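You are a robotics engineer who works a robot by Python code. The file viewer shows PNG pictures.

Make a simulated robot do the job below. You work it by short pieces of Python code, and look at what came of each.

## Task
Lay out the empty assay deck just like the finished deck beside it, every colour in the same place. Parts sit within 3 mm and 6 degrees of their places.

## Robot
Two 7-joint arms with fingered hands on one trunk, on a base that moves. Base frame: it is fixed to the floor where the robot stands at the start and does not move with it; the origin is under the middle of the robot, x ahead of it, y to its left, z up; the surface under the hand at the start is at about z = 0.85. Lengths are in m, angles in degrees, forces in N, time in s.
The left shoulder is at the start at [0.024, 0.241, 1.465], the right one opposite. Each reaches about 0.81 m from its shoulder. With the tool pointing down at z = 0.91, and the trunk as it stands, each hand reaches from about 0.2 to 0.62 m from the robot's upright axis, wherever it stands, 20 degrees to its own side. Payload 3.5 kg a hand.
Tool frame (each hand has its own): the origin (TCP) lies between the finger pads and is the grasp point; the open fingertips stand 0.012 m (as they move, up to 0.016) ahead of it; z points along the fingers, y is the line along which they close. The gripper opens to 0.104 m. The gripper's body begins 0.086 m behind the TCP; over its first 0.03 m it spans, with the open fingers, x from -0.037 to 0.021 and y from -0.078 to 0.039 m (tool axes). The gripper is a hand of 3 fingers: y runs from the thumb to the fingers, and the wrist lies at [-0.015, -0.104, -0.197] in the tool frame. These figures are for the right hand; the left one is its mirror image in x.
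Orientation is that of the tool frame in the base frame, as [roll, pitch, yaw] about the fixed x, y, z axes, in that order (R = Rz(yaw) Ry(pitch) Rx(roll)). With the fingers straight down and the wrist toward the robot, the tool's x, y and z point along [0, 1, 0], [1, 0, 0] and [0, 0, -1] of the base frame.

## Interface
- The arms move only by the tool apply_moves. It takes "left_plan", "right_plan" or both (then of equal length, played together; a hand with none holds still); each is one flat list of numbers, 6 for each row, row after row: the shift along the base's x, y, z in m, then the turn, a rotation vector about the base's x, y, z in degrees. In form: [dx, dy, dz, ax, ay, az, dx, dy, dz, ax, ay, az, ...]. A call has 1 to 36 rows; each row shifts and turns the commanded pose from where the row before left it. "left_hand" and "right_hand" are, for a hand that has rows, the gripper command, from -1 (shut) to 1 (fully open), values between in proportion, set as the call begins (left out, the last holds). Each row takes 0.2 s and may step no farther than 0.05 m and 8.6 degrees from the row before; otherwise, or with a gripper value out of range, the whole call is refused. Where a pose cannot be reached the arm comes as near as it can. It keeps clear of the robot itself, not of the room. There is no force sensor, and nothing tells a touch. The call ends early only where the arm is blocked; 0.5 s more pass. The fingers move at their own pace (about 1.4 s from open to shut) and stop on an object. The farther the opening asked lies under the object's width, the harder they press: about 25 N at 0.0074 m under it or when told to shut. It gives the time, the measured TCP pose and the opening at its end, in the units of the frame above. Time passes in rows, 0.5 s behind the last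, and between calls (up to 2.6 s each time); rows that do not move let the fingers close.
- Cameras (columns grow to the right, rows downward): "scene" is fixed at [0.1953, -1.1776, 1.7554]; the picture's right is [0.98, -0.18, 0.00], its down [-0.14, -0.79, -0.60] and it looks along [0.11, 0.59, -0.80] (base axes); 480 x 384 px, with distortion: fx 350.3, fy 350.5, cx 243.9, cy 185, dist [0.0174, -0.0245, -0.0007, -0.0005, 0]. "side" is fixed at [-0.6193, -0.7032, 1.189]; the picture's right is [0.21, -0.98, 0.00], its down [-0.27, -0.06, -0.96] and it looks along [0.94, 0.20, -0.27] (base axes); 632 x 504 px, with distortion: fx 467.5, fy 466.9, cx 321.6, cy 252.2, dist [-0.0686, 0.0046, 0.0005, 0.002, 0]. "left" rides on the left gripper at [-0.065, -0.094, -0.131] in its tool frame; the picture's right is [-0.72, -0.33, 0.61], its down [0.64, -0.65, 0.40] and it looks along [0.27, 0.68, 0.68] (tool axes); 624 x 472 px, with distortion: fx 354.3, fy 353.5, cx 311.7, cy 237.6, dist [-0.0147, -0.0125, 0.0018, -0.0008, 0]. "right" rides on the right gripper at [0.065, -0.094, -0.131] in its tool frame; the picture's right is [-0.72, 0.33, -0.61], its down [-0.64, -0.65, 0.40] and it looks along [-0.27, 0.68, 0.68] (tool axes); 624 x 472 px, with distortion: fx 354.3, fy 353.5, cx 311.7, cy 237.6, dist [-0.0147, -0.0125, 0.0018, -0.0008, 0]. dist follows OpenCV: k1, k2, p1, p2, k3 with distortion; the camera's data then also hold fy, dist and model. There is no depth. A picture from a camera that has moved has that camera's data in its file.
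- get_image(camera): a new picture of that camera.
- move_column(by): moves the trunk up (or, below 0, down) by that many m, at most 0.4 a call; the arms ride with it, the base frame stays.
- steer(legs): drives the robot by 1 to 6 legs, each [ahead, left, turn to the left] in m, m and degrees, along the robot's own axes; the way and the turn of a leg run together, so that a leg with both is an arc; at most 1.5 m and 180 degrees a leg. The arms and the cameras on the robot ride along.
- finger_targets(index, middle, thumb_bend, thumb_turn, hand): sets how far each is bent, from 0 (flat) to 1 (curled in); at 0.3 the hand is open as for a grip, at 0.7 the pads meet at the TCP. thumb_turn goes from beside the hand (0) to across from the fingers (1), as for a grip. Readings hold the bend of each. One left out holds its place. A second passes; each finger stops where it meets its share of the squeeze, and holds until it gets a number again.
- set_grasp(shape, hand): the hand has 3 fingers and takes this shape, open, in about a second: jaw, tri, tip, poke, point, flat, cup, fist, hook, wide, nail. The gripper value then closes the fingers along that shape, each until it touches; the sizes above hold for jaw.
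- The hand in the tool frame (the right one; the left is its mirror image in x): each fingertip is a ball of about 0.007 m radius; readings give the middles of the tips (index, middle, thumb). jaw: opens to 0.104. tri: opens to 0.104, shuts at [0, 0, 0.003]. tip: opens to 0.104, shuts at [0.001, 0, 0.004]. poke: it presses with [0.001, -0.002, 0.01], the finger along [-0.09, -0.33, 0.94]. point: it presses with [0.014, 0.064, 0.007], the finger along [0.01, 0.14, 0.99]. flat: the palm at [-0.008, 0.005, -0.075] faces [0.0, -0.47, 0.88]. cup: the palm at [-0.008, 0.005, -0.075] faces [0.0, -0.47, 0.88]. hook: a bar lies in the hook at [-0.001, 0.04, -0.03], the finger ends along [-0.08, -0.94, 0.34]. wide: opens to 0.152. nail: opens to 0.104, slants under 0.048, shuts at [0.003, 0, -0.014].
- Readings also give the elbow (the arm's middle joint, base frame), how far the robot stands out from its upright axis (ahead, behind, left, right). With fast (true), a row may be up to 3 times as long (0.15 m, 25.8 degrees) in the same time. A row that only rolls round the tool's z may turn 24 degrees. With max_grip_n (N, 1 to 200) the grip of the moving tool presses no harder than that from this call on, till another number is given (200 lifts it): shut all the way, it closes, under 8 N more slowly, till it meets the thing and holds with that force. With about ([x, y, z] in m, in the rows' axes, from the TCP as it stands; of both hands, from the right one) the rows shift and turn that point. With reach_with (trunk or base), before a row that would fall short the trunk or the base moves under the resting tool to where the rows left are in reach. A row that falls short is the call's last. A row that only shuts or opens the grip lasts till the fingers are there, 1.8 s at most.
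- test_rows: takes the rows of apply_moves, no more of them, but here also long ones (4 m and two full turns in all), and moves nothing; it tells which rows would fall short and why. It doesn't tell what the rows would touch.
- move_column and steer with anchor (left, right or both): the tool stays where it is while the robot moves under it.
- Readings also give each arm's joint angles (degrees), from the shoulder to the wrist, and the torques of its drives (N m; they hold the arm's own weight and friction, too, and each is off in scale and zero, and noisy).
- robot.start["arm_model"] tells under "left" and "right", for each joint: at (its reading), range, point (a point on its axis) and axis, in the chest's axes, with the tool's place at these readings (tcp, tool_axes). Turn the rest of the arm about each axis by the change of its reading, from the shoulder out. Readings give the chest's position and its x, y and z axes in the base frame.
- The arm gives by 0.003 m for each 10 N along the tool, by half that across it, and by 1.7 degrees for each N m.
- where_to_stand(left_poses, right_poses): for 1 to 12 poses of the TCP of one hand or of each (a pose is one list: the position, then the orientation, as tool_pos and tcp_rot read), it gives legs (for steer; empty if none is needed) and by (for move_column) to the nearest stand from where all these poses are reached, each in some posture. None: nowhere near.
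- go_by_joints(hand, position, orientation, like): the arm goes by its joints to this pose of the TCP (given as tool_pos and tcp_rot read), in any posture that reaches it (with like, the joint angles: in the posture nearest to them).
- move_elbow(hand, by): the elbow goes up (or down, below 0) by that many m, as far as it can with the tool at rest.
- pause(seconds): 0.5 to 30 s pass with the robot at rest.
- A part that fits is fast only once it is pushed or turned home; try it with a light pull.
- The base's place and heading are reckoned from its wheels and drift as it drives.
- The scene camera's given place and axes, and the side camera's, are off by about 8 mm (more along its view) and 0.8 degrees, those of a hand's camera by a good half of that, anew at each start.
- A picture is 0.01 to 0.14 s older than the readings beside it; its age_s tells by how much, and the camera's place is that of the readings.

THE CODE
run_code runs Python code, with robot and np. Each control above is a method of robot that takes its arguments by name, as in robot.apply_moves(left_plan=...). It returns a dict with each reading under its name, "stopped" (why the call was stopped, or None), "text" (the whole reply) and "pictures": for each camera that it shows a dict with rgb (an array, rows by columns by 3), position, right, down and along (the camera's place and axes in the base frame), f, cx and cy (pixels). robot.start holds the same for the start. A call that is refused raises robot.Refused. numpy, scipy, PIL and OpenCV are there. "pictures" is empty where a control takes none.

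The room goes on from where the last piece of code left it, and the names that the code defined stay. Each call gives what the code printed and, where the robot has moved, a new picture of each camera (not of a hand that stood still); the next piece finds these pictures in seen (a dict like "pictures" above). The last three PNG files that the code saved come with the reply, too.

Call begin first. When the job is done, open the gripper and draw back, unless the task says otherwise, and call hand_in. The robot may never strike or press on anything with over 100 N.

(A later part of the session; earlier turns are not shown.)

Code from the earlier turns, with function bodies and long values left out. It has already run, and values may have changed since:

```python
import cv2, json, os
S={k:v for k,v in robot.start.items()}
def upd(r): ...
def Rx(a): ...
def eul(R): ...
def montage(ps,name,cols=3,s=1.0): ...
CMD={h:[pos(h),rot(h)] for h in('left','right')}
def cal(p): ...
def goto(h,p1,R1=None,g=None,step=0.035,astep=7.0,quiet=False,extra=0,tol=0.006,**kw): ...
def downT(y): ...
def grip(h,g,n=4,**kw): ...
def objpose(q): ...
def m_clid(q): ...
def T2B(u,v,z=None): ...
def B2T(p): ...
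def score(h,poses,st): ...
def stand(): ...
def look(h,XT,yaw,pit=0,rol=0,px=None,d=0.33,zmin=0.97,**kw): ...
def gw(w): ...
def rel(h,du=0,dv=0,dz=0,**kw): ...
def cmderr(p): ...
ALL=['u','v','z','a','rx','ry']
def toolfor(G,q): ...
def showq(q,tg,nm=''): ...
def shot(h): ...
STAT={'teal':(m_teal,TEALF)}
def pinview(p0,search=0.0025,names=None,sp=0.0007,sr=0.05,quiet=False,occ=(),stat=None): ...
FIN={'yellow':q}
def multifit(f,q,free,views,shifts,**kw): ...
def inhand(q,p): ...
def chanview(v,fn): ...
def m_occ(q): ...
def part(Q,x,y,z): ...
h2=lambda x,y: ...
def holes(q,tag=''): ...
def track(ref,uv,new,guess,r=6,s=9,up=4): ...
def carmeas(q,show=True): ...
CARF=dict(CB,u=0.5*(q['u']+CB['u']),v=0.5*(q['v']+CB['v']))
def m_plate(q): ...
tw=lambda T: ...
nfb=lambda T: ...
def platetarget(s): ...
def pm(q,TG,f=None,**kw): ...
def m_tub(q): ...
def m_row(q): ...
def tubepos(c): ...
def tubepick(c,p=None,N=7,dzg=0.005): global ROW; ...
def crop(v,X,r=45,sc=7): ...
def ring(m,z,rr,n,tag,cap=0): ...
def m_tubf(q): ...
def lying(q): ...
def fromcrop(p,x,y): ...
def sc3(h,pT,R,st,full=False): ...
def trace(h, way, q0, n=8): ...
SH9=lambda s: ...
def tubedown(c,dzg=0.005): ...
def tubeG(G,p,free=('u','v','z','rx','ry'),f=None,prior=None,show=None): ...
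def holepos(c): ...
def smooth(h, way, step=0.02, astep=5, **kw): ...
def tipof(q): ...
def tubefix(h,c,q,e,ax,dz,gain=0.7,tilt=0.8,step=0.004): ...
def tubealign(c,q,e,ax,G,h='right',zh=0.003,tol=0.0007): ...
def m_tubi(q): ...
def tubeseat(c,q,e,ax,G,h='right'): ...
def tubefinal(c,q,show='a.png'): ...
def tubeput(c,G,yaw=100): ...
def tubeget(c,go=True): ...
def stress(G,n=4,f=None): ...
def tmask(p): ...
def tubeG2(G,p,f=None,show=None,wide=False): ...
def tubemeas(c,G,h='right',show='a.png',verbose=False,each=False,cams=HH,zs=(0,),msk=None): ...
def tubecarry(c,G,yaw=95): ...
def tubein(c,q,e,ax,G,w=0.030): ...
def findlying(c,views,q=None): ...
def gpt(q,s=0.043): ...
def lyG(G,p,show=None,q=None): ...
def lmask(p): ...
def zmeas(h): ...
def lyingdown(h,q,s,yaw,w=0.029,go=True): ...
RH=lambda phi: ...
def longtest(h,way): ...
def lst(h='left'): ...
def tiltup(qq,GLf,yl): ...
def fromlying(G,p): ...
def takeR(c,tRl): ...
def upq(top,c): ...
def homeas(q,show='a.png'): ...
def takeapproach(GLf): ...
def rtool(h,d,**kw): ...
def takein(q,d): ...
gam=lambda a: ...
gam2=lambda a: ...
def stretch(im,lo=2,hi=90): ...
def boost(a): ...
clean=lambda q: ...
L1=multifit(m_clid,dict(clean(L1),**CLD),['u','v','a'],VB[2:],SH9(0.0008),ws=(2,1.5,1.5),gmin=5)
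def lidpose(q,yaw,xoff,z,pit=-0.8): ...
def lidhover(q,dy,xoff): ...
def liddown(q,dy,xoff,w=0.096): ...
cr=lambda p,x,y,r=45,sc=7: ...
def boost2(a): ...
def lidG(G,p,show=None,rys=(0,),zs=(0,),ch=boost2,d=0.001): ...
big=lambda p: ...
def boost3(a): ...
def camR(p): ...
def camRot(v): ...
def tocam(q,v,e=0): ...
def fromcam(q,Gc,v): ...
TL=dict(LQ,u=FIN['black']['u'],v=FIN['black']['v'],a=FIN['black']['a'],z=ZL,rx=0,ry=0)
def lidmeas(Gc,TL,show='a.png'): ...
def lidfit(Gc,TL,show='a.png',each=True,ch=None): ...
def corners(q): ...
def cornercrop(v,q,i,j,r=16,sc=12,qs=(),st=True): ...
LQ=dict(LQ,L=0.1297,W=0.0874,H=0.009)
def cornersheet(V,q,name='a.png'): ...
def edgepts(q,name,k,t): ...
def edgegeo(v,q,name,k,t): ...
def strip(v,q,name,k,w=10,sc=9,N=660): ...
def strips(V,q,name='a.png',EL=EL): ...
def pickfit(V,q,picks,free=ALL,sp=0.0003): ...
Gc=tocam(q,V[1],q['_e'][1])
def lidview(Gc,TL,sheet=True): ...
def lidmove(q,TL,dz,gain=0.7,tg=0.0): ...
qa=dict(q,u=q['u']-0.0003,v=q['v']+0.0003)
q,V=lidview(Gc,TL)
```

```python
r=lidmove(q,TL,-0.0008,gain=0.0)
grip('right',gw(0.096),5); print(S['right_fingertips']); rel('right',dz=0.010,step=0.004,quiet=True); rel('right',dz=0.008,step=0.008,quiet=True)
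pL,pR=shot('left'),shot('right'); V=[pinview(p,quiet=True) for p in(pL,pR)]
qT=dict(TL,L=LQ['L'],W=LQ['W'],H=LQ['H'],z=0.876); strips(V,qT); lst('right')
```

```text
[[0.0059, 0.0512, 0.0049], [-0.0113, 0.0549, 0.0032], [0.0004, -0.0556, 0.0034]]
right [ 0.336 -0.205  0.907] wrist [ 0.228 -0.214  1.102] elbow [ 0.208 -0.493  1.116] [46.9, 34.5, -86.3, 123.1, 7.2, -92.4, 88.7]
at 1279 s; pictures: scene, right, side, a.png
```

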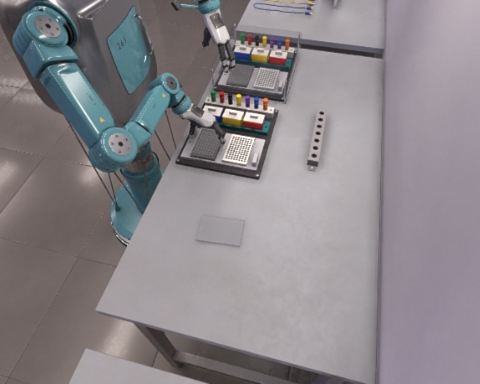

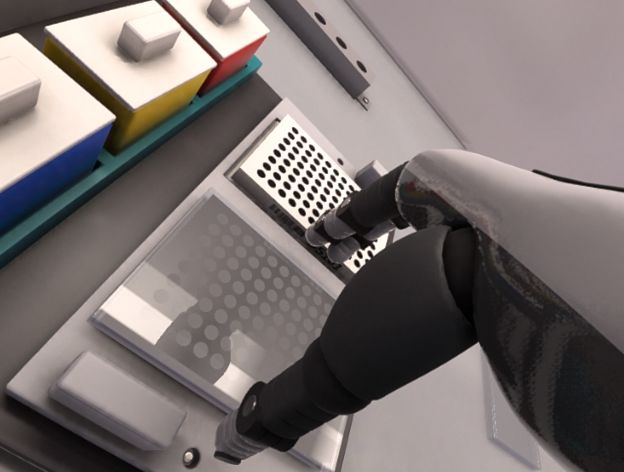

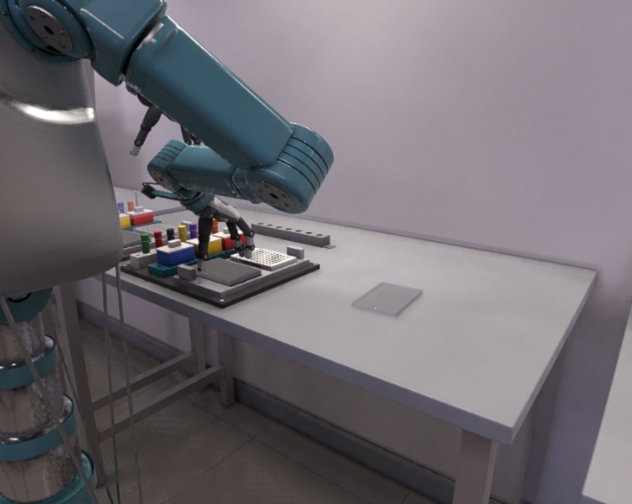

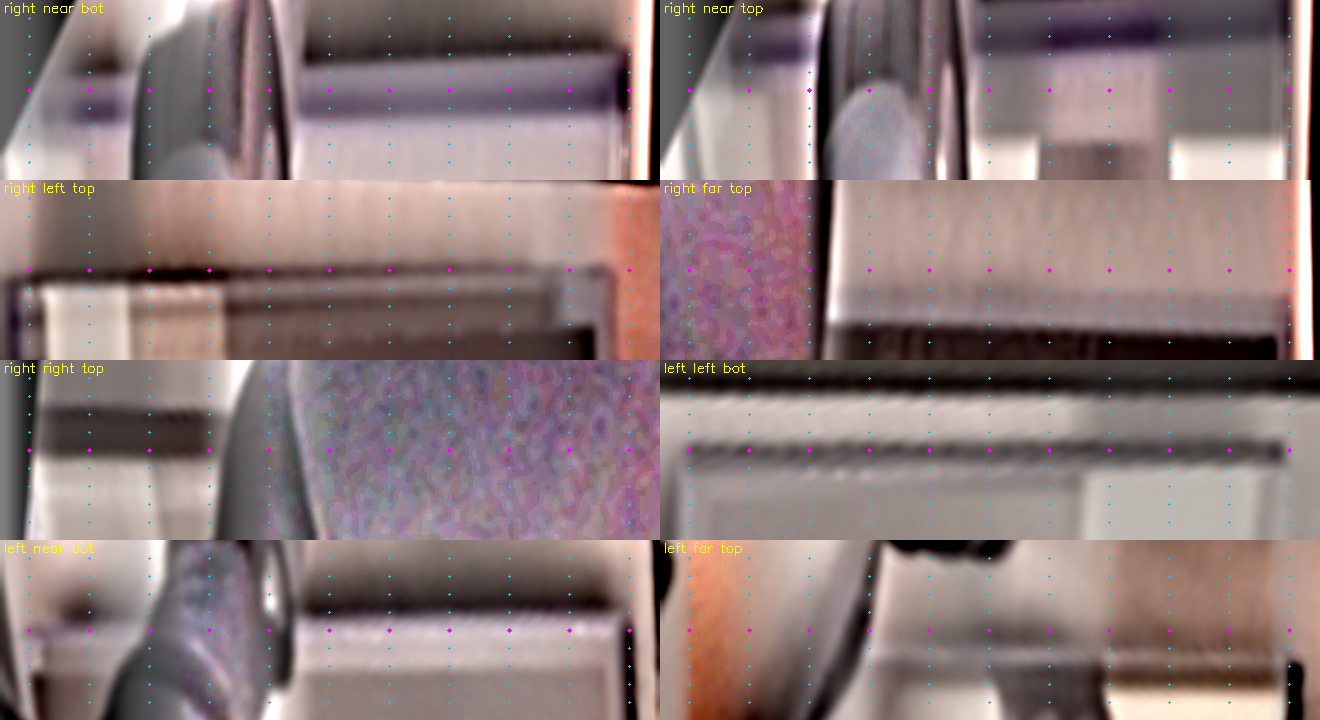

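```python
pk=[(1,'near',0,[(0.12,2.0),(0.55,3.2),(0.95,4.2)]),(1,'left',1,[(0.1,-0.6),(0.5,-0.1),(0.9,0.3)]),(1,'far',1,[(0.35,-1.9),(0.7,-2.4),(0.95,-2.7)]),(1,'right',1,[(0.1,-0.7),(0.22,-1.0)]),
    (0,'left',0,[(0.1,-0.5),(0.8,-0.5)]),(0,'near',0,[(0.55,1.6),(0.95,2.1)]),(0,'far',1,[(0.8,-2.2)])]
ql=pickfit(V,qT,pk); showq(ql,platetarget(-1)); print(ql['z'])
smooth('right',[(T2B(0.35,-0.25,0.925),downT(0)),(T2B(0.38,-0.36,0.96),downT(15))],step=0.02,astep=5); lst('right')
V=[pinview(shot(h),quiet=True) for h in('left','right')]
def boost4(a):
    g=a.mean(2); return np.clip((g-cv2.GaussianBlur(g,(0,0),6))*3+128,0,255)
qb=multifit(m_plate,dict(STAT['black'][1],wells=1),['u','v','a'],[chanview(v,boost4) for v in V],SH9(0.001),ws=(2,1.5,1.5),tags=tw,sp=0.0003,show='b.png'); showq(qb,platetarget(-1),'plate n%d %.2f'%(qb['_n'],qb['_in']))
strips(V,ql)
```

```text
res [[0.1, -0.1, 0.0], [-0.1, -0.0, 0.0], [-0.1, 0.0, -0.0], [-0.1, 0.1], [-0.0, 0.3], [0.2, 0.0], [0.5]] sd [0.25 0.25 0.36 0.1  0.28 0.28] e [[0.3, 0.2, 0.1], [-0.3, -0.2, -0.1]]
 off mm: du -1.55 dv 0.16 dz 6.11  da 0.02 rx -0.01 ry -0.02
0.8751085253890967
right at [ 0.3811 -0.3606  0.9592] w 0.0961
right [ 0.381 -0.361  0.959] wrist [ 0.284 -0.403  1.156] elbow [ 0.134 -0.626  1.232] [54.7, 71.4, -79.6, 127.4, 31.1, -53.9, 60.7]
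plate n150 0.93 off mm: du -0.87 dv 0.21 dz 0.00  da 0.23 rx 0.00 ry 0.00
code244:5: RuntimeWarning: invalid value encountered in divide
  X=edgepts(q,name,k,t); uv=proj(v,X); tg=proj(v,edgepts(q,name,k,np.asarray(t)+1e-3))-uv; tg/=np.linalg.norm(tg,axis=1,keepdims=True)
at 1282 s; pictures: scene, right, side, b.png, a.png
```

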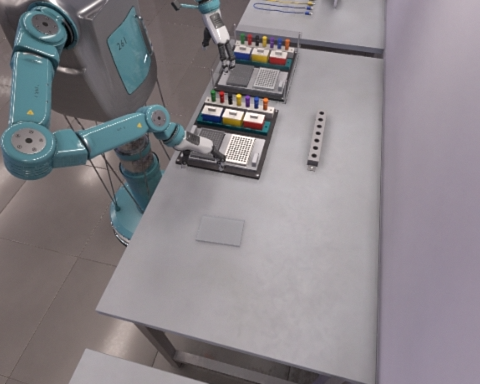

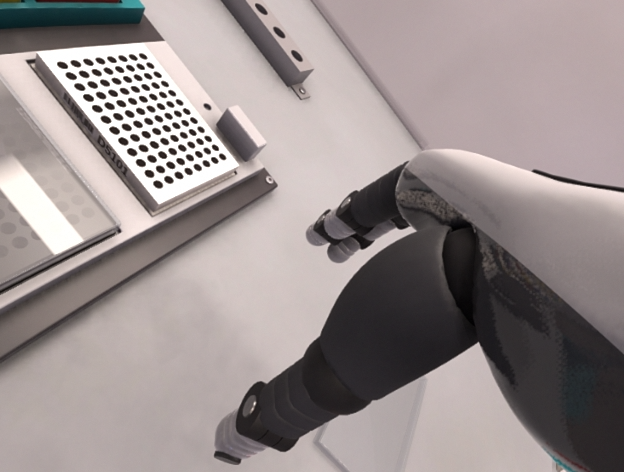

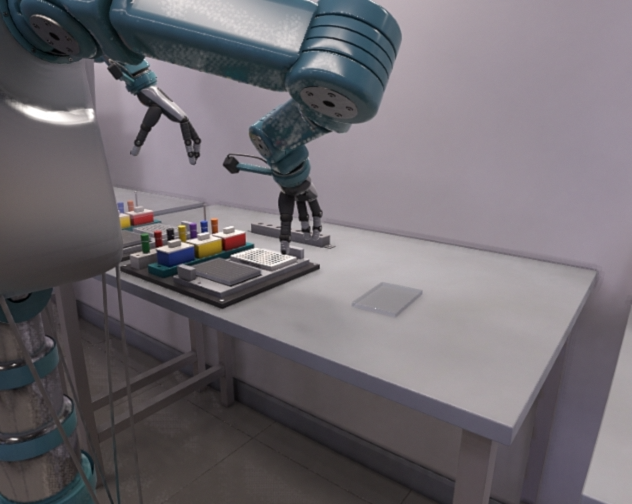

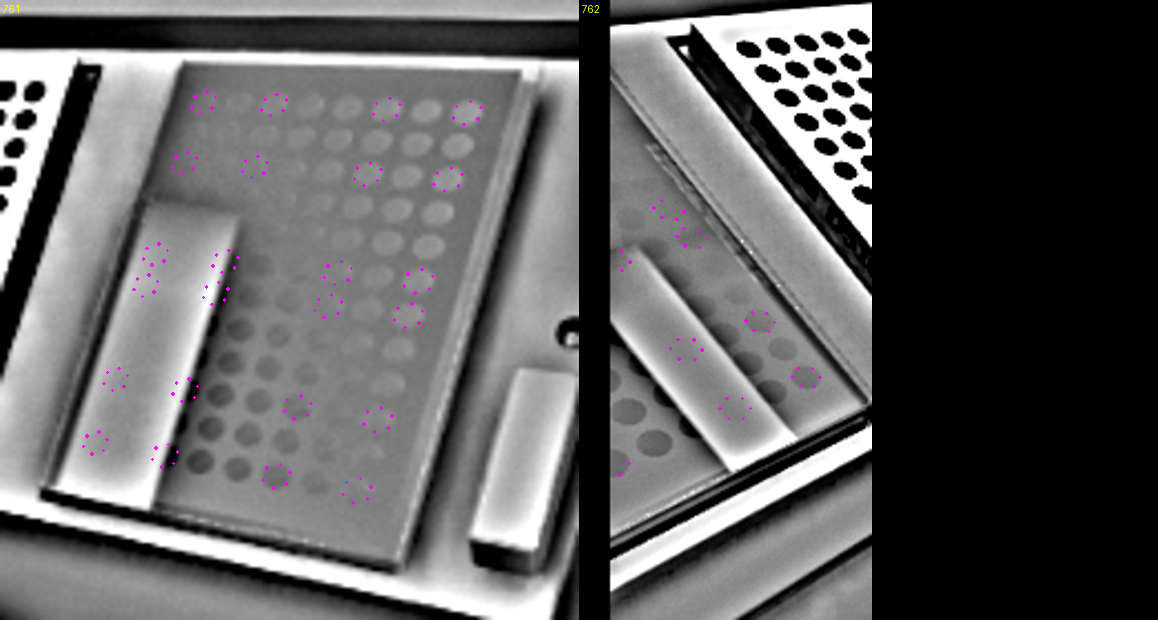

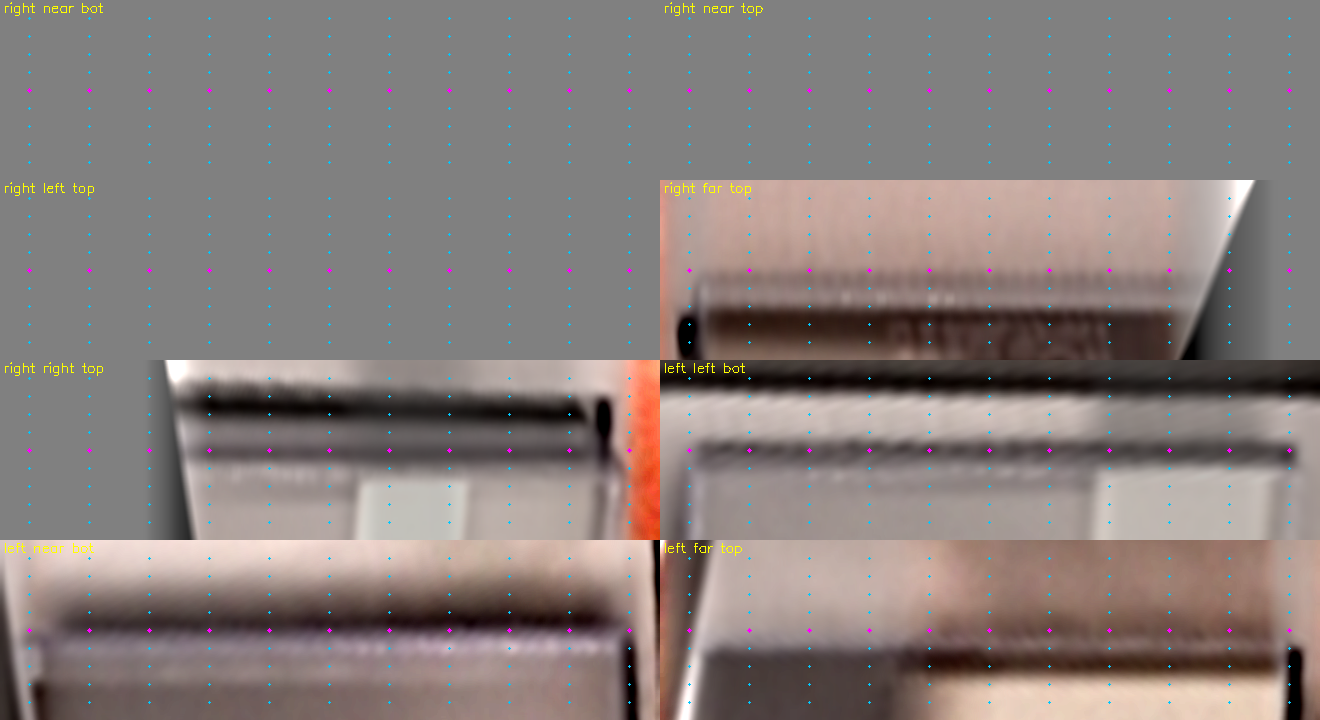

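```python
FIN['lid_black']={k:ql[k] for k in ALL}; FIN['black'].update({k:qb[k] for k in 'uva'}); STAT['black']=(m_occ,dict(u=ql['u'],v=ql['v'],z=0.869,a=90,L=0.130,W=0.088,H=0.016))
print(stand())
for y in(-85,95):
    print(y,longtest('right',[(T2B(0.45,-0.48,0.95),downT(y*0.5)),(T2B(0.472,-0.504,0.93),downT(y)),(T2B(0.472,-0.504,0.861),downT(y))])[:330])
poses=[((0.472,-0.504,0.861),95),((0.472,-0.504,0.92),95),((0.472,-0.504,0.861),-85),((0.472,-0.504,0.92),-85),((0.46,-0.42,0.89),45),((0.46,-0.42,0.89),-45),((0.448,-0.196,0.89),0),((0.448,-0.196,0.92),0)]
for st in [tuple(stand()),(0.01,-0.12,10,-0.17),(0.01,-0.16,10,-0.17),(0.0,-0.2,10,-0.17),(0.01,-0.2,5,-0.17),(0.01,-0.16,3,-0.17),(-0.04,-0.12,-10,-0.16),(-0.04,-0.2,-10,-0.16)]:
    print(np.round(st,2),score('right',poses,st).astype(int).tolist())
```

```text
[-0.04166666 -0.11665498  3.17581798 -0.1586    ]
-85 every row is in reach
right fingertips at the last pose, as now bent (base frame): [[0.194, -0.705, 0.857], [0.177, -0.701, 0.857], [0.223, -0.599, 0.858]]
95 right hand would fall short: row 5 (row 5: the arm is stretched; short by 0.033 m and 0.0 degrees; the last pose is in reach with the trunk moved by -0.15 m; with reach_with the robot looks for a place from which the rows are in reach)
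right fingertips at the last pose, as now bent (base frame): [[0.217, -0.599, 0.856], [0.233, 
[-0.04 -0.12  3.18 -0.16] [-139, -54, 29, 24, 59, 36, 47, 44]
[ 0.01 -0.12 10.   -0.17] [31, 43, 22, 18, 43, 29, 32, 28]
[ 0.01 -0.16 10.   -0.17] [40, 50, 18, 15, 40, 24, 33, 30]
[ 0.   -0.2  10.   -0.17] [43, 50, 18, 14, 39, 22, 33, 31]
[ 0.01 -0.2   5.   -0.17] [40, 50, 17, 14, 42, 22, 34, 32]
[ 0.01 -0.16  3.   -0.17] [29, 41, 19, 16, 46, 25, 36, 34]
[ -0.04  -0.12 -10.    -0.16] [-287, -234, 17, 28, 41, 40, 34, 35]
[ -0.04  -0.2  -10.    -0.16] [-184, -127, 17, 23, 48, 34, 20, 21]
at 1282 s; pictures: scene, side
```

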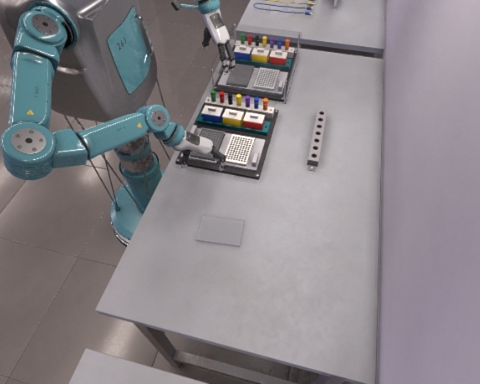

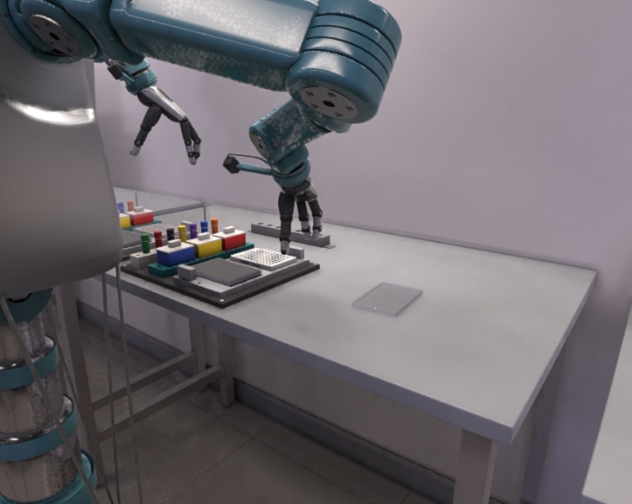

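```python
print({k:round(CARF[k],4) for k in('hx','hy','ht','hl','hh','H','z')})
L1=dict(clean(L1),L=0.1294,W=0.0874,H=0.0092); XO=0.005
p1,R1=lidpose(L1,L1['a']-90,XO,0.925)
grip('right',1,1,max_grip_n=200)
smooth('right',[(T2B(0.45,-0.48,0.95),downT(-40)),(p1,R1)],step=0.03,astep=6); lst('right')
q,p=lidhover(L1,-90,XO); lst('right')
```

```text
{'hx': np.float64(0.1201), 'hy': np.float64(0.0392), 'ht': np.float64(0.0128), 'hl': np.float64(0.0406), 'hh': np.float64(0.0233), 'H': np.float64(0.0115), 'z': 0.861}
right at [ 0.4769 -0.5037  0.9256] w 0.1001
right [ 0.477 -0.504  0.926] wrist [ 0.453 -0.399  1.121] elbow [ 0.219 -0.544  1.183] [58.1, 46.1, -70.5, 82.1, 35.5, -100.4, 121.9]
refit [-1.8  0.5] 0.03 46 0.85 cmd (array([-1.7, -0.5,  1. ]), array([0.1 , 0.23, 0.17]))
right [ 0.475 -0.505  0.886] wrist [ 0.451 -0.4    1.081] elbow [ 0.219 -0.532  1.165] [54.9, 43.3, -71.2, 76.4, 33.1, -95.3, 122.6]
at 1288 s; pictures: scene, right, side, a.png
```

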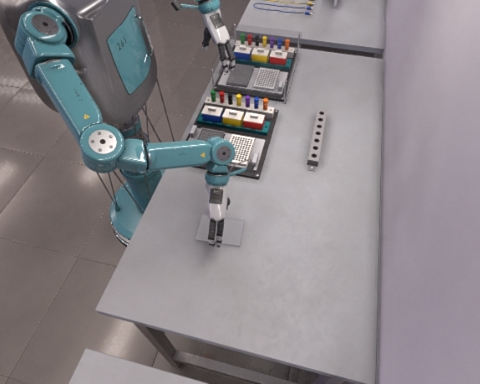

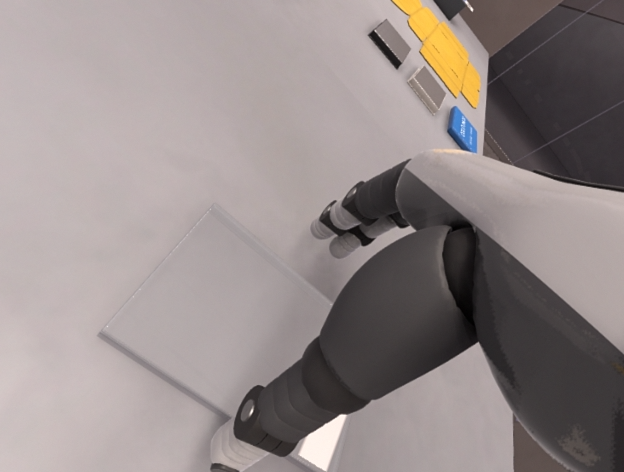

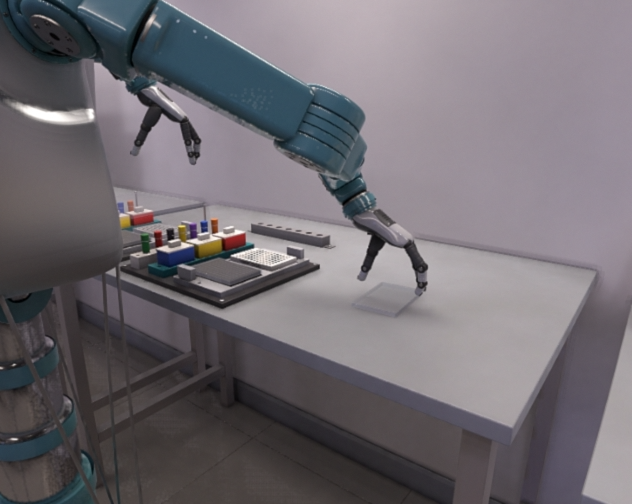

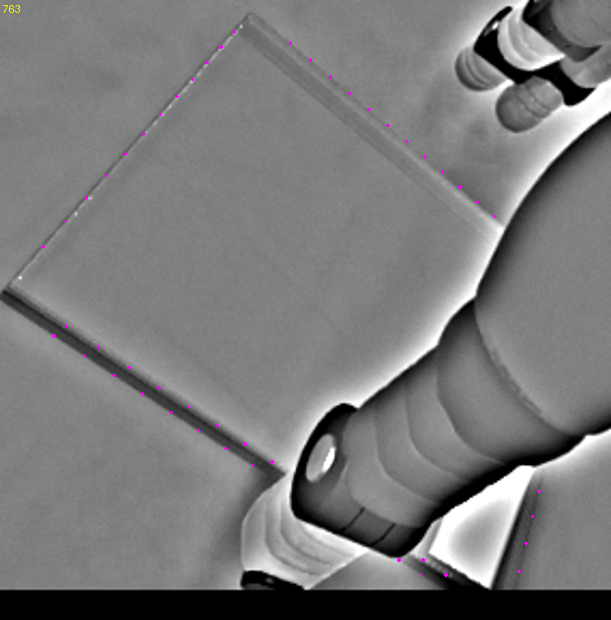

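```python
p1,R1=lidpose(L1,L1['a']-90,XO,0.8665); r=goto('right',p1,R1,step=0.006,extra=1,quiet=True); assert not r['bad']
grip('right',gw(0.097),3); z,p=zmeas('right'); print(round(z,4),cmderr(p)[0],S['right_fingertips'])
for i in range(7):
    rel('right',dz=-0.0012,step=0.002,quiet=True,extra=1); z,p=zmeas('right'); cz=B2T(CMD['right'][0])[2]; print(round(cz,4),round(z,4),cmderr(p)[0])
    if z-cz>0.0022 and z<0.8635: break
q=multifit(m_clid,clean(L1),['u','v','z','a'],[chanview(p,boost)],SH9(0.001),ws=(2.5,1.5,1.5),gmin=5,sp=0.0001,prior=dict(z=0.001),show='a.png'); Gq=inhand(q,p); print(np.round(Gq[0]*1000,1),eul(Gq[1]),q['_n'],round(q['_in'],2))
```

```text
0.8668 [ 0.9 -2.   0.5] [[0.0061, 0.0557, 0.004], [-0.0113, 0.0548, 0.0041], [0.0, -0.0562, 0.0028]]
0.8653 0.8658 [-0.5 -1.4  0.5]
0.8641 0.8645 [-0.6 -1.9  0.5]
0.8629 0.8633 [ 0.3 -2.4  0.6]
0.8617 0.863 [-0.5 -2.5  1.2]
0.8605 0.8614 [-0.7 -1.6  0.8]
0.8593 0.8611 [-0.6 -1.7  1.7]
0.8581 0.8608 [ 0.4 -1.5  2.7]
[-6.  -0.9 12.8] [-179.01, -0.03, 0.26] 46 0.98
at 1294 s; pictures: scene, right, side, a.png
```

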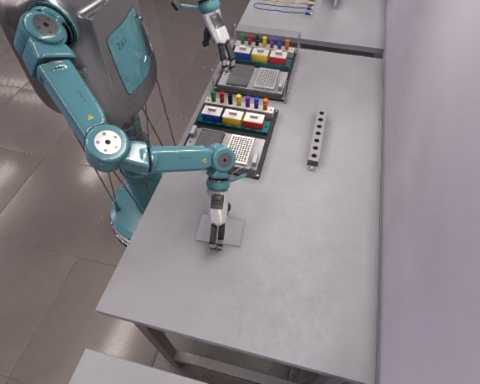

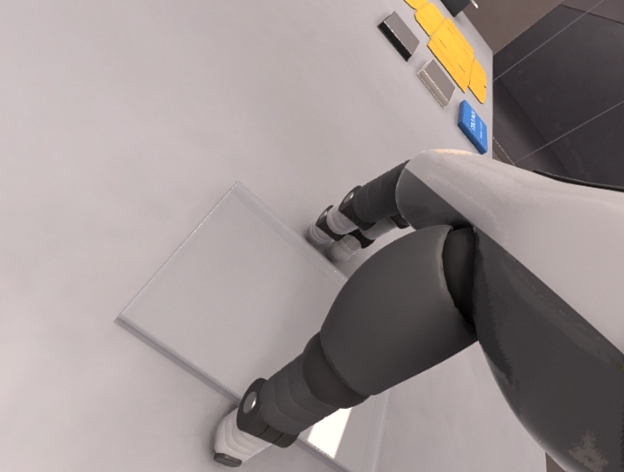

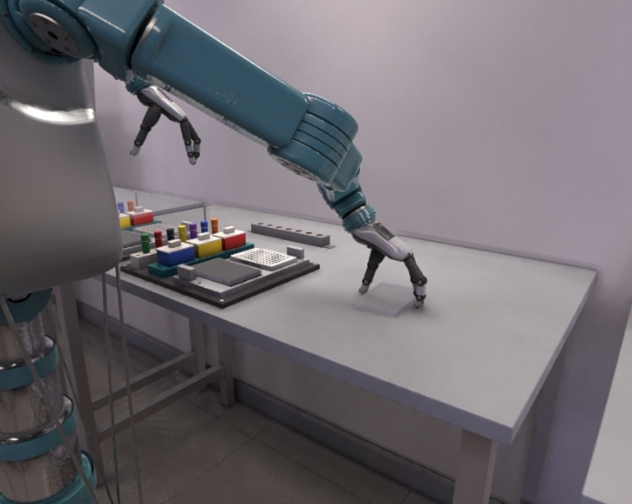

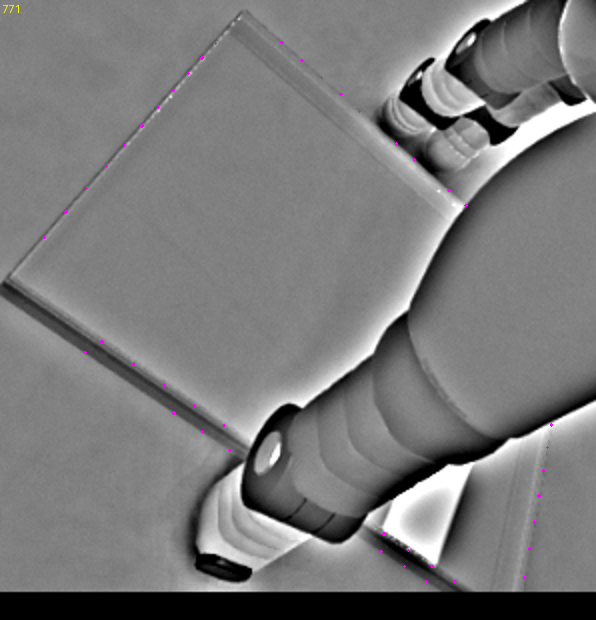

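```python
rel('right',dz=0.0029,step=0.002,quiet=True,extra=1); z,pa=zmeas('right'); print(round(B2T(CMD['right'][0])[2],4),round(z,4),cmderr(pa))
grip('right',gw(0.081),6,max_grip_n=10); z,pb=zmeas('right'); print(round(z,4),S['right_fingertips'],S['right_grip_width'])
ps=[pb]
for dz in(0.004,0.005):
    rel('right',dz=dz,step=0.002,quiet=True,extra=2); z,p=zmeas('right'); ps.append(p); print(round(z,4),S['right_fingertips'],S['right_grip_width'])
upd(robot.pause(seconds=3)); ps.append(shot('right'))
big=lambda p: cv2.resize(np.ascontiguousarray(chanview(p,boost)['rgb'][150:472,90:410]),None,fx=2,fy=2,interpolation=cv2.INTER_CUBIC)
montage([big(p) for p in ps],'b.png',cols=2)
```

```text
0.861 0.8623 (array([-0.1, -2.1,  1. ]), array([0.02, 0.25, 0.34]))
0.8624 [[0.0055, 0.0491, 0.0043], [-0.0105, 0.051, 0.0041], [-0.0002, -0.0486, 0.0031]] 0.0852
0.8658 [[0.0055, 0.0491, 0.0043], [-0.0105, 0.051, 0.0041], [-0.0002, -0.0486, 0.0031]] 0.0848
0.8705 [[0.0051, 0.0493, 0.0042], [-0.0105, 0.051, 0.0041], [-0.0002, -0.0486, 0.0031]] 0.0845
at 1301 s; pictures: scene, right, side, b.png
```

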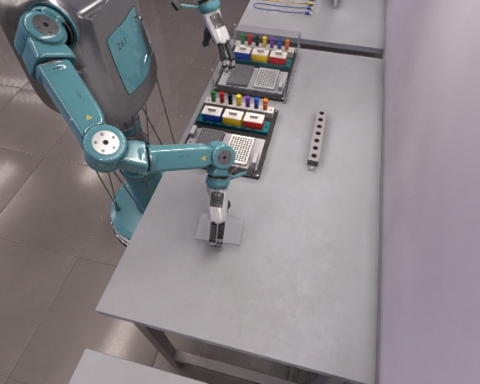

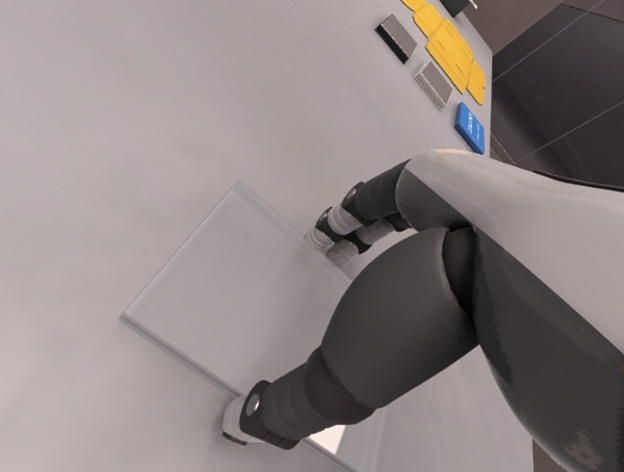

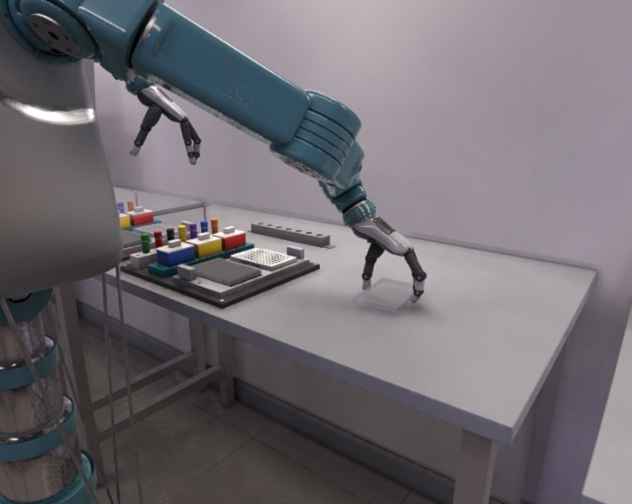

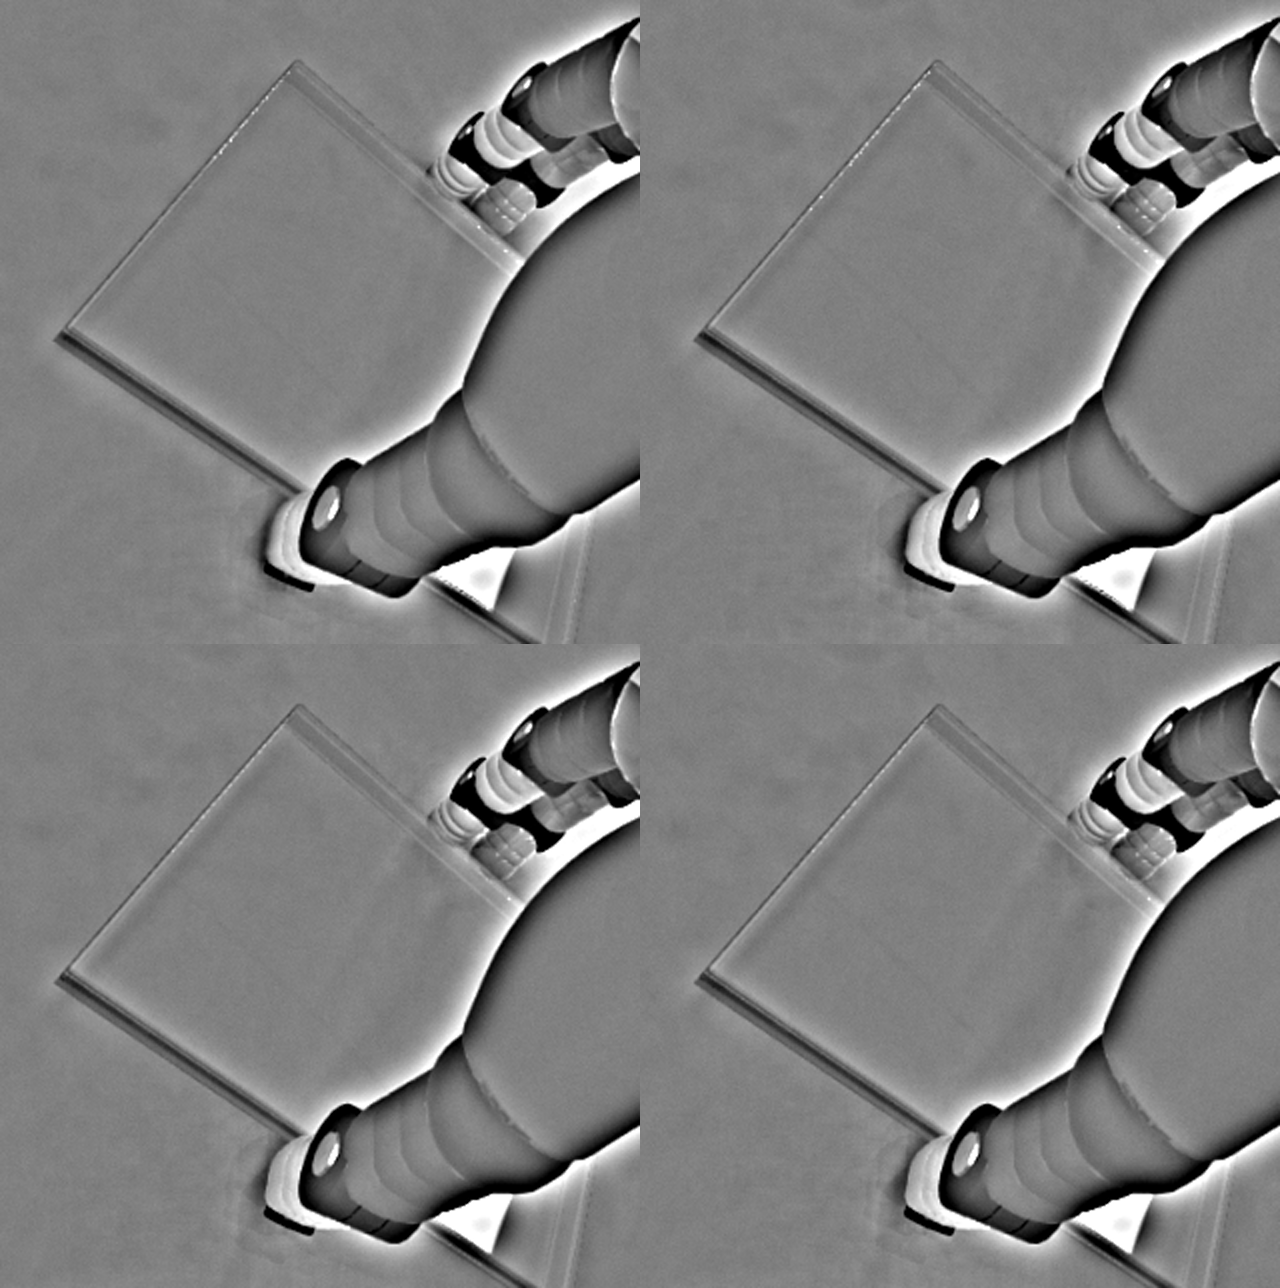

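```python
q=multifit(m_clid,clean(L1),['u','v','a'],[chanview(pb,boost)],SH9(0.001),ws=(2.5,1.5,1.5),gmin=5,sp=0.0001); Gl=inhand(q,pb); print(np.round(Gl[0]*1000,1),eul(Gl[1]),q['_n'],round(q['_in'],2))
LQ=dict(clean(q),L=0.1294,W=0.0872,H=0.009); Gc=tocam(q,cal(pb),q['_e'][0])
Rp=Rx(-0.8)
smooth('right',[(T2B(0.474,-0.495,0.878),downT(-78)*Rp),(T2B(0.465,-0.44,0.880),downT(-40)*Rp),(T2B(0.448,-0.39,0.884),downT(0)*Rp)],step=0.012,astep=3); lst('right')
TL=dict(LQ,u=FIN['white']['u'],v=FIN['white']['v']+0.0003,a=FIN['white']['a'],z=0.8756,rx=0,ry=0)
pl1=look('left',(0.45,-0.20,0.87),-35,10,0,px=(460,190),d=0.42,zmin=1.04); lst()
q,V=lidview(Gc,TL)
```

```text
[-5.6 -2.6 12.6] [-179.33, 0.21, -0.26] 35 0.91
right at [ 0.4459 -0.3909  0.8844] w 0.0845
right [ 0.446 -0.391  0.884] wrist [ 0.339 -0.406  1.08 ] elbow [ 0.173 -0.593  1.198] [56.4, 59.9, -87.5, 105.3, 22.6, -50.1, 75.8]
left [ 0.422 -0.047  1.102] wrist [0.375 0.003 1.314] elbow [0.256 0.256 1.351] [103.3, 27.8, -100.9, 103.4, 79.4, -60.9, 41.9]
by G off mm: du -4.06 dv -191.91 dz -3.79  da 0.17 rx -0.15 ry -0.38
   cmd (array([-0.7,  0.3,  0.1]), array([ 0.18, -0.04,  0.  ])) 0.0848 [[0.0058, 0.0482, 0.0041], [-0.0102, 0.0501, 0.0049], [0.0006, -0.0497, 0.0026]]
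at 1309 s; pictures: scene, right, left, side, a.png
```

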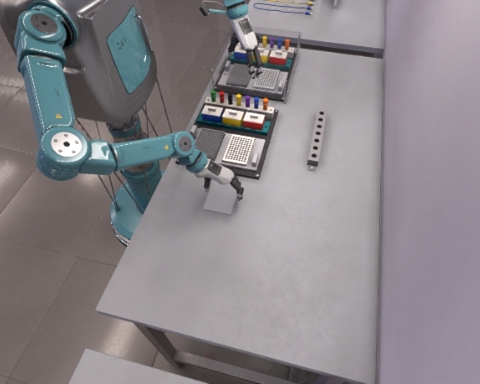

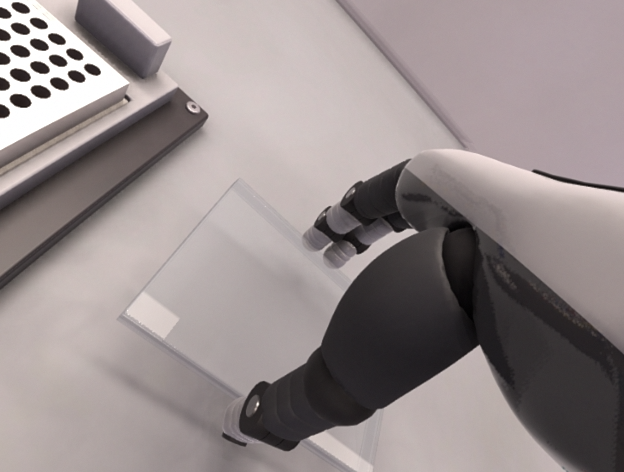

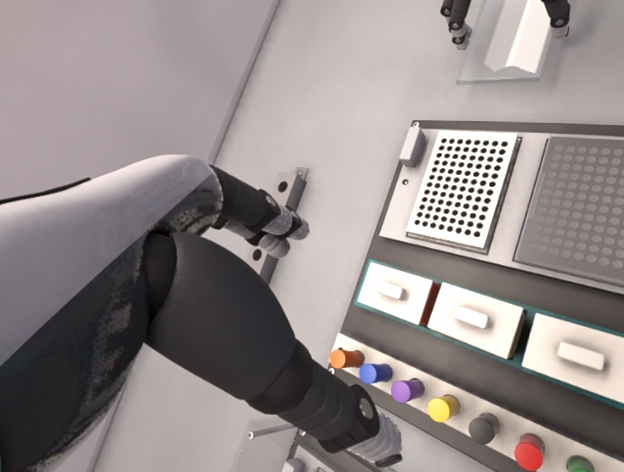

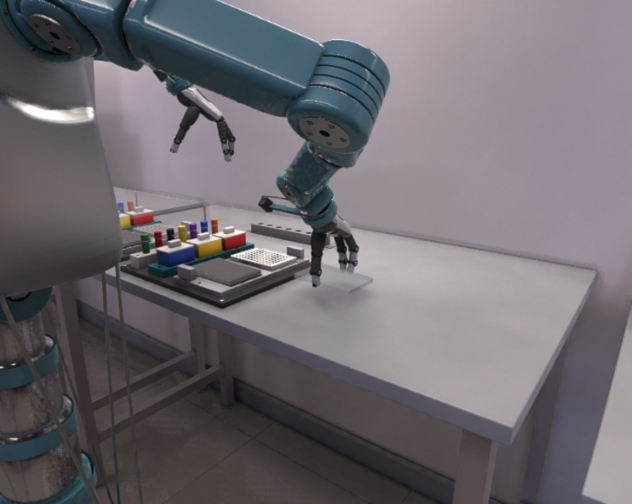

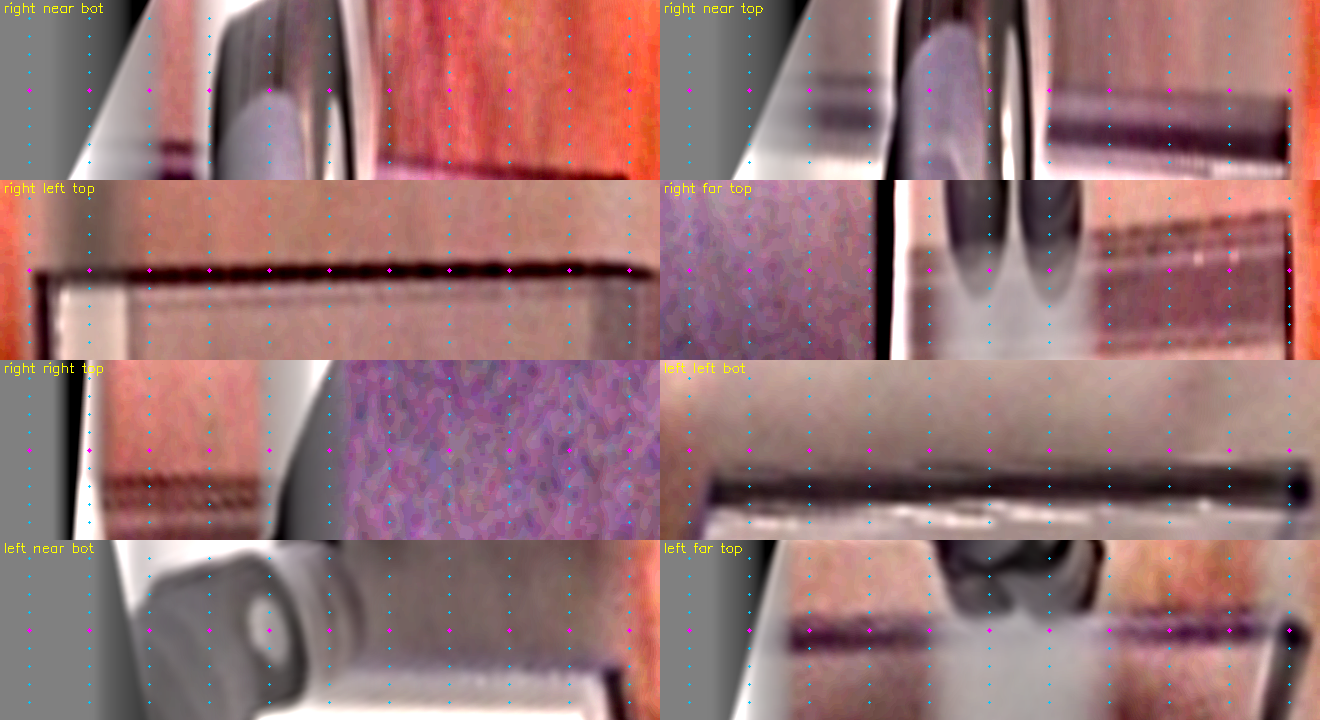

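```python
pk=[(1,'near',0,[(0.25,-5.8),(0.62,-7.4),(0.95,-9.4)]),(1,'left',1,[(0.2,-0.6),(0.5,-0.1),(0.9,0.3)]),(1,'far',1,[(0.4,2.6),(0.7,4.4),(0.95,6.3)]),(1,'right',1,[(0.15,-2.9),(0.35,-3.1)]),
    (0,'left',0,[(0.1,-2.9),(0.9,-1.6)]),(0,'near',0,[(0.6,-3.5),(0.9,-4.1)]),(0,'far',1,[(0.25,0.9),(0.85,2.2)])]
q1=pickfit(V,q,pk); showq(q1,TL)
q_=pickfit(V,q,pk,free=ALL+['L','W']); showq(q_,TL); print(q_['L'],q_['W'])
Gc=tocam(q1,V[1],q1['_e'][1]); pR=shot('right'); Gl=inhand(fromcam(LQ,Gc,cal(pR)),pR); print(np.round(Gl[0]*1000,1),eul(Gl[1]))
strips([dict(v,position=v['position']+q1['_e'][k]) for k,v in enumerate(V)],q1)
```

```text
res [[0.1, -0.2, -0.1], [0.0, -0.1, -0.0], [-0.4, -0.0, 0.1], [0.1, -0.0], [0.2, 0.1], [0.5, 0.9], [0.9, 0.6]] sd [0.25 0.29 0.32 0.1  0.22 0.2 ] e [[-0.1, 0.3, 0.0], [0.1, -0.3, -0.0]]
 off mm: du -1.61 dv -191.68 dz -3.17  da 0.47 rx 0.77 ry -3.00
res [[-0.0, -0.2, -0.1], [0.1, -0.0, -0.1], [-0.3, -0.0, -0.0], [-0.0, 0.0], [0.2, -0.3], [0.2, 0.6], [0.4, 0.0]] sd [0.37 0.57 0.65 0.13 0.47 0.29 0.92 0.41] e [[-0.5, 0.1, 0.0], [0.5, -0.1, -0.1]]
 off mm: du -2.54 dv -190.52 dz -1.53  da 0.43 rx 0.26 ry -2.78
0.1276853693434176 0.08569646403797367
[-5.1 -0.4 12. ] [-178.41, 2.83, -0.51]
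at 1309 s; pictures: a.png
```

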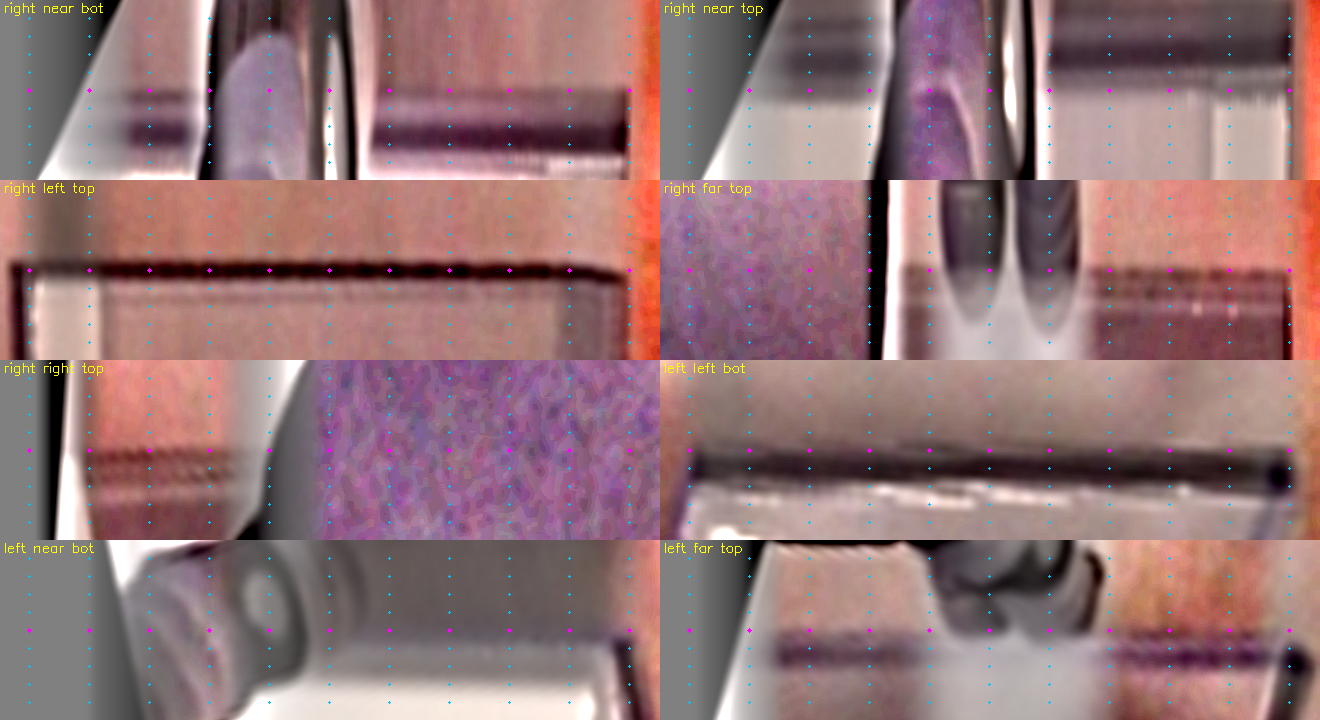

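```python
EL1=[('near',0),('left',1),('far',1),('right',1)]
ims=[]
for n,k in EL1:
    for p in (pa,pb,pR):
        v=cal(p); ims.append(strip(v,fromcam(LQ,Gc,v),n,k,N=500))
montage(ims,'a.png',cols=3)
showq(fromcam(LQ,Gc,cal(pa)),dict(L1,z=0.849))
```

```text
off mm: du -0.04 dv -2.48 dz 0.53  da 0.91 rx 0.84 ry -2.58
at 1309 s; pictures: a.png
```

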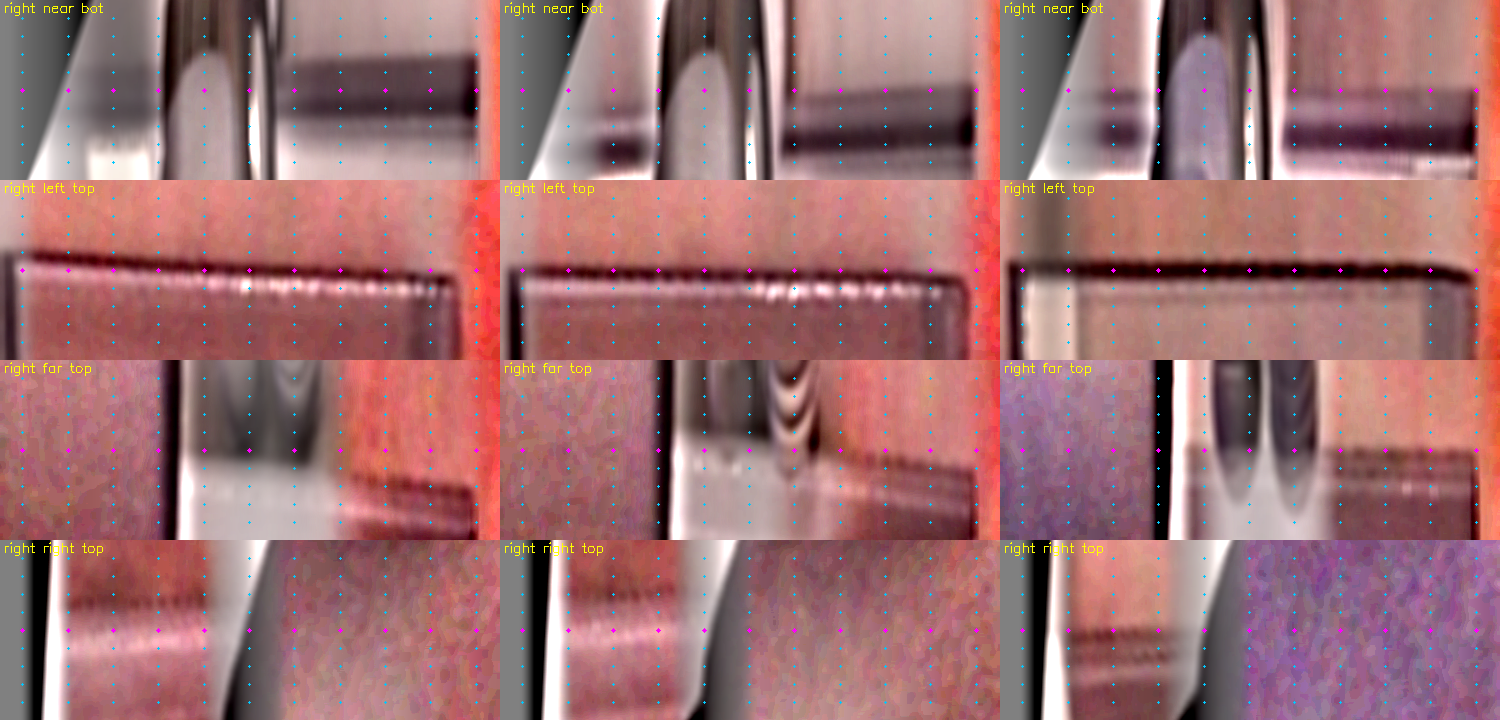

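```python
ph,Rh=toolfor(Gl,dict(TL,z=0.904,ry=-0.4)); print(B2T(ph),eul(Rh))
smooth('right',[(T2B(0.448,-0.385,B2T(ph)[2]),Rh),(ph,Rh)],step=0.010,astep=1.5); lst('right')
q,V=lidview(Gc,TL,False)
r=lidmove(q,TL,0.0135-(q['z']-TL['z']),gain=0.7); q,V=lidview(Gc,TL)
```

```text
[ 0.44804545 -0.19788123  0.91580086] [178.39, 2.42, 65.89]
right at [ 0.4482 -0.2001  0.9179] w 0.0841
right [ 0.448 -0.2    0.918] wrist [ 0.339 -0.206  1.112] elbow [ 0.254 -0.47   1.158] [60.3, 30.3, -86.5, 103.8, 20.3, -79.7, 83.0]
by G off mm: du -1.46 dv -1.44 dz 31.09  da -0.15 rx 0.11 ry -0.48
   cmd (array([ 0.5, -0.9,  2.3]), array([ 0.08,  0.1 , -0.09])) 0.0841 [[0.0044, 0.0489, 0.0045], [-0.0102, 0.0501, 0.0049], [0.0006, -0.0497, 0.0026]]
by G off mm: du 1.30 dv 0.22 dz 12.58  da -0.00 rx 0.07 ry -0.44
   cmd (array([-0.5, -1.1,  1. ]), array([ 0.05,  0.09, -0.06])) 0.0838 [[0.0061, 0.0479, 0.0043], [-0.0102, 0.0501, 0.0049], [0.0006, -0.0497, 0.0026]]
at 1317 s; pictures: scene, right, side, a.png
```

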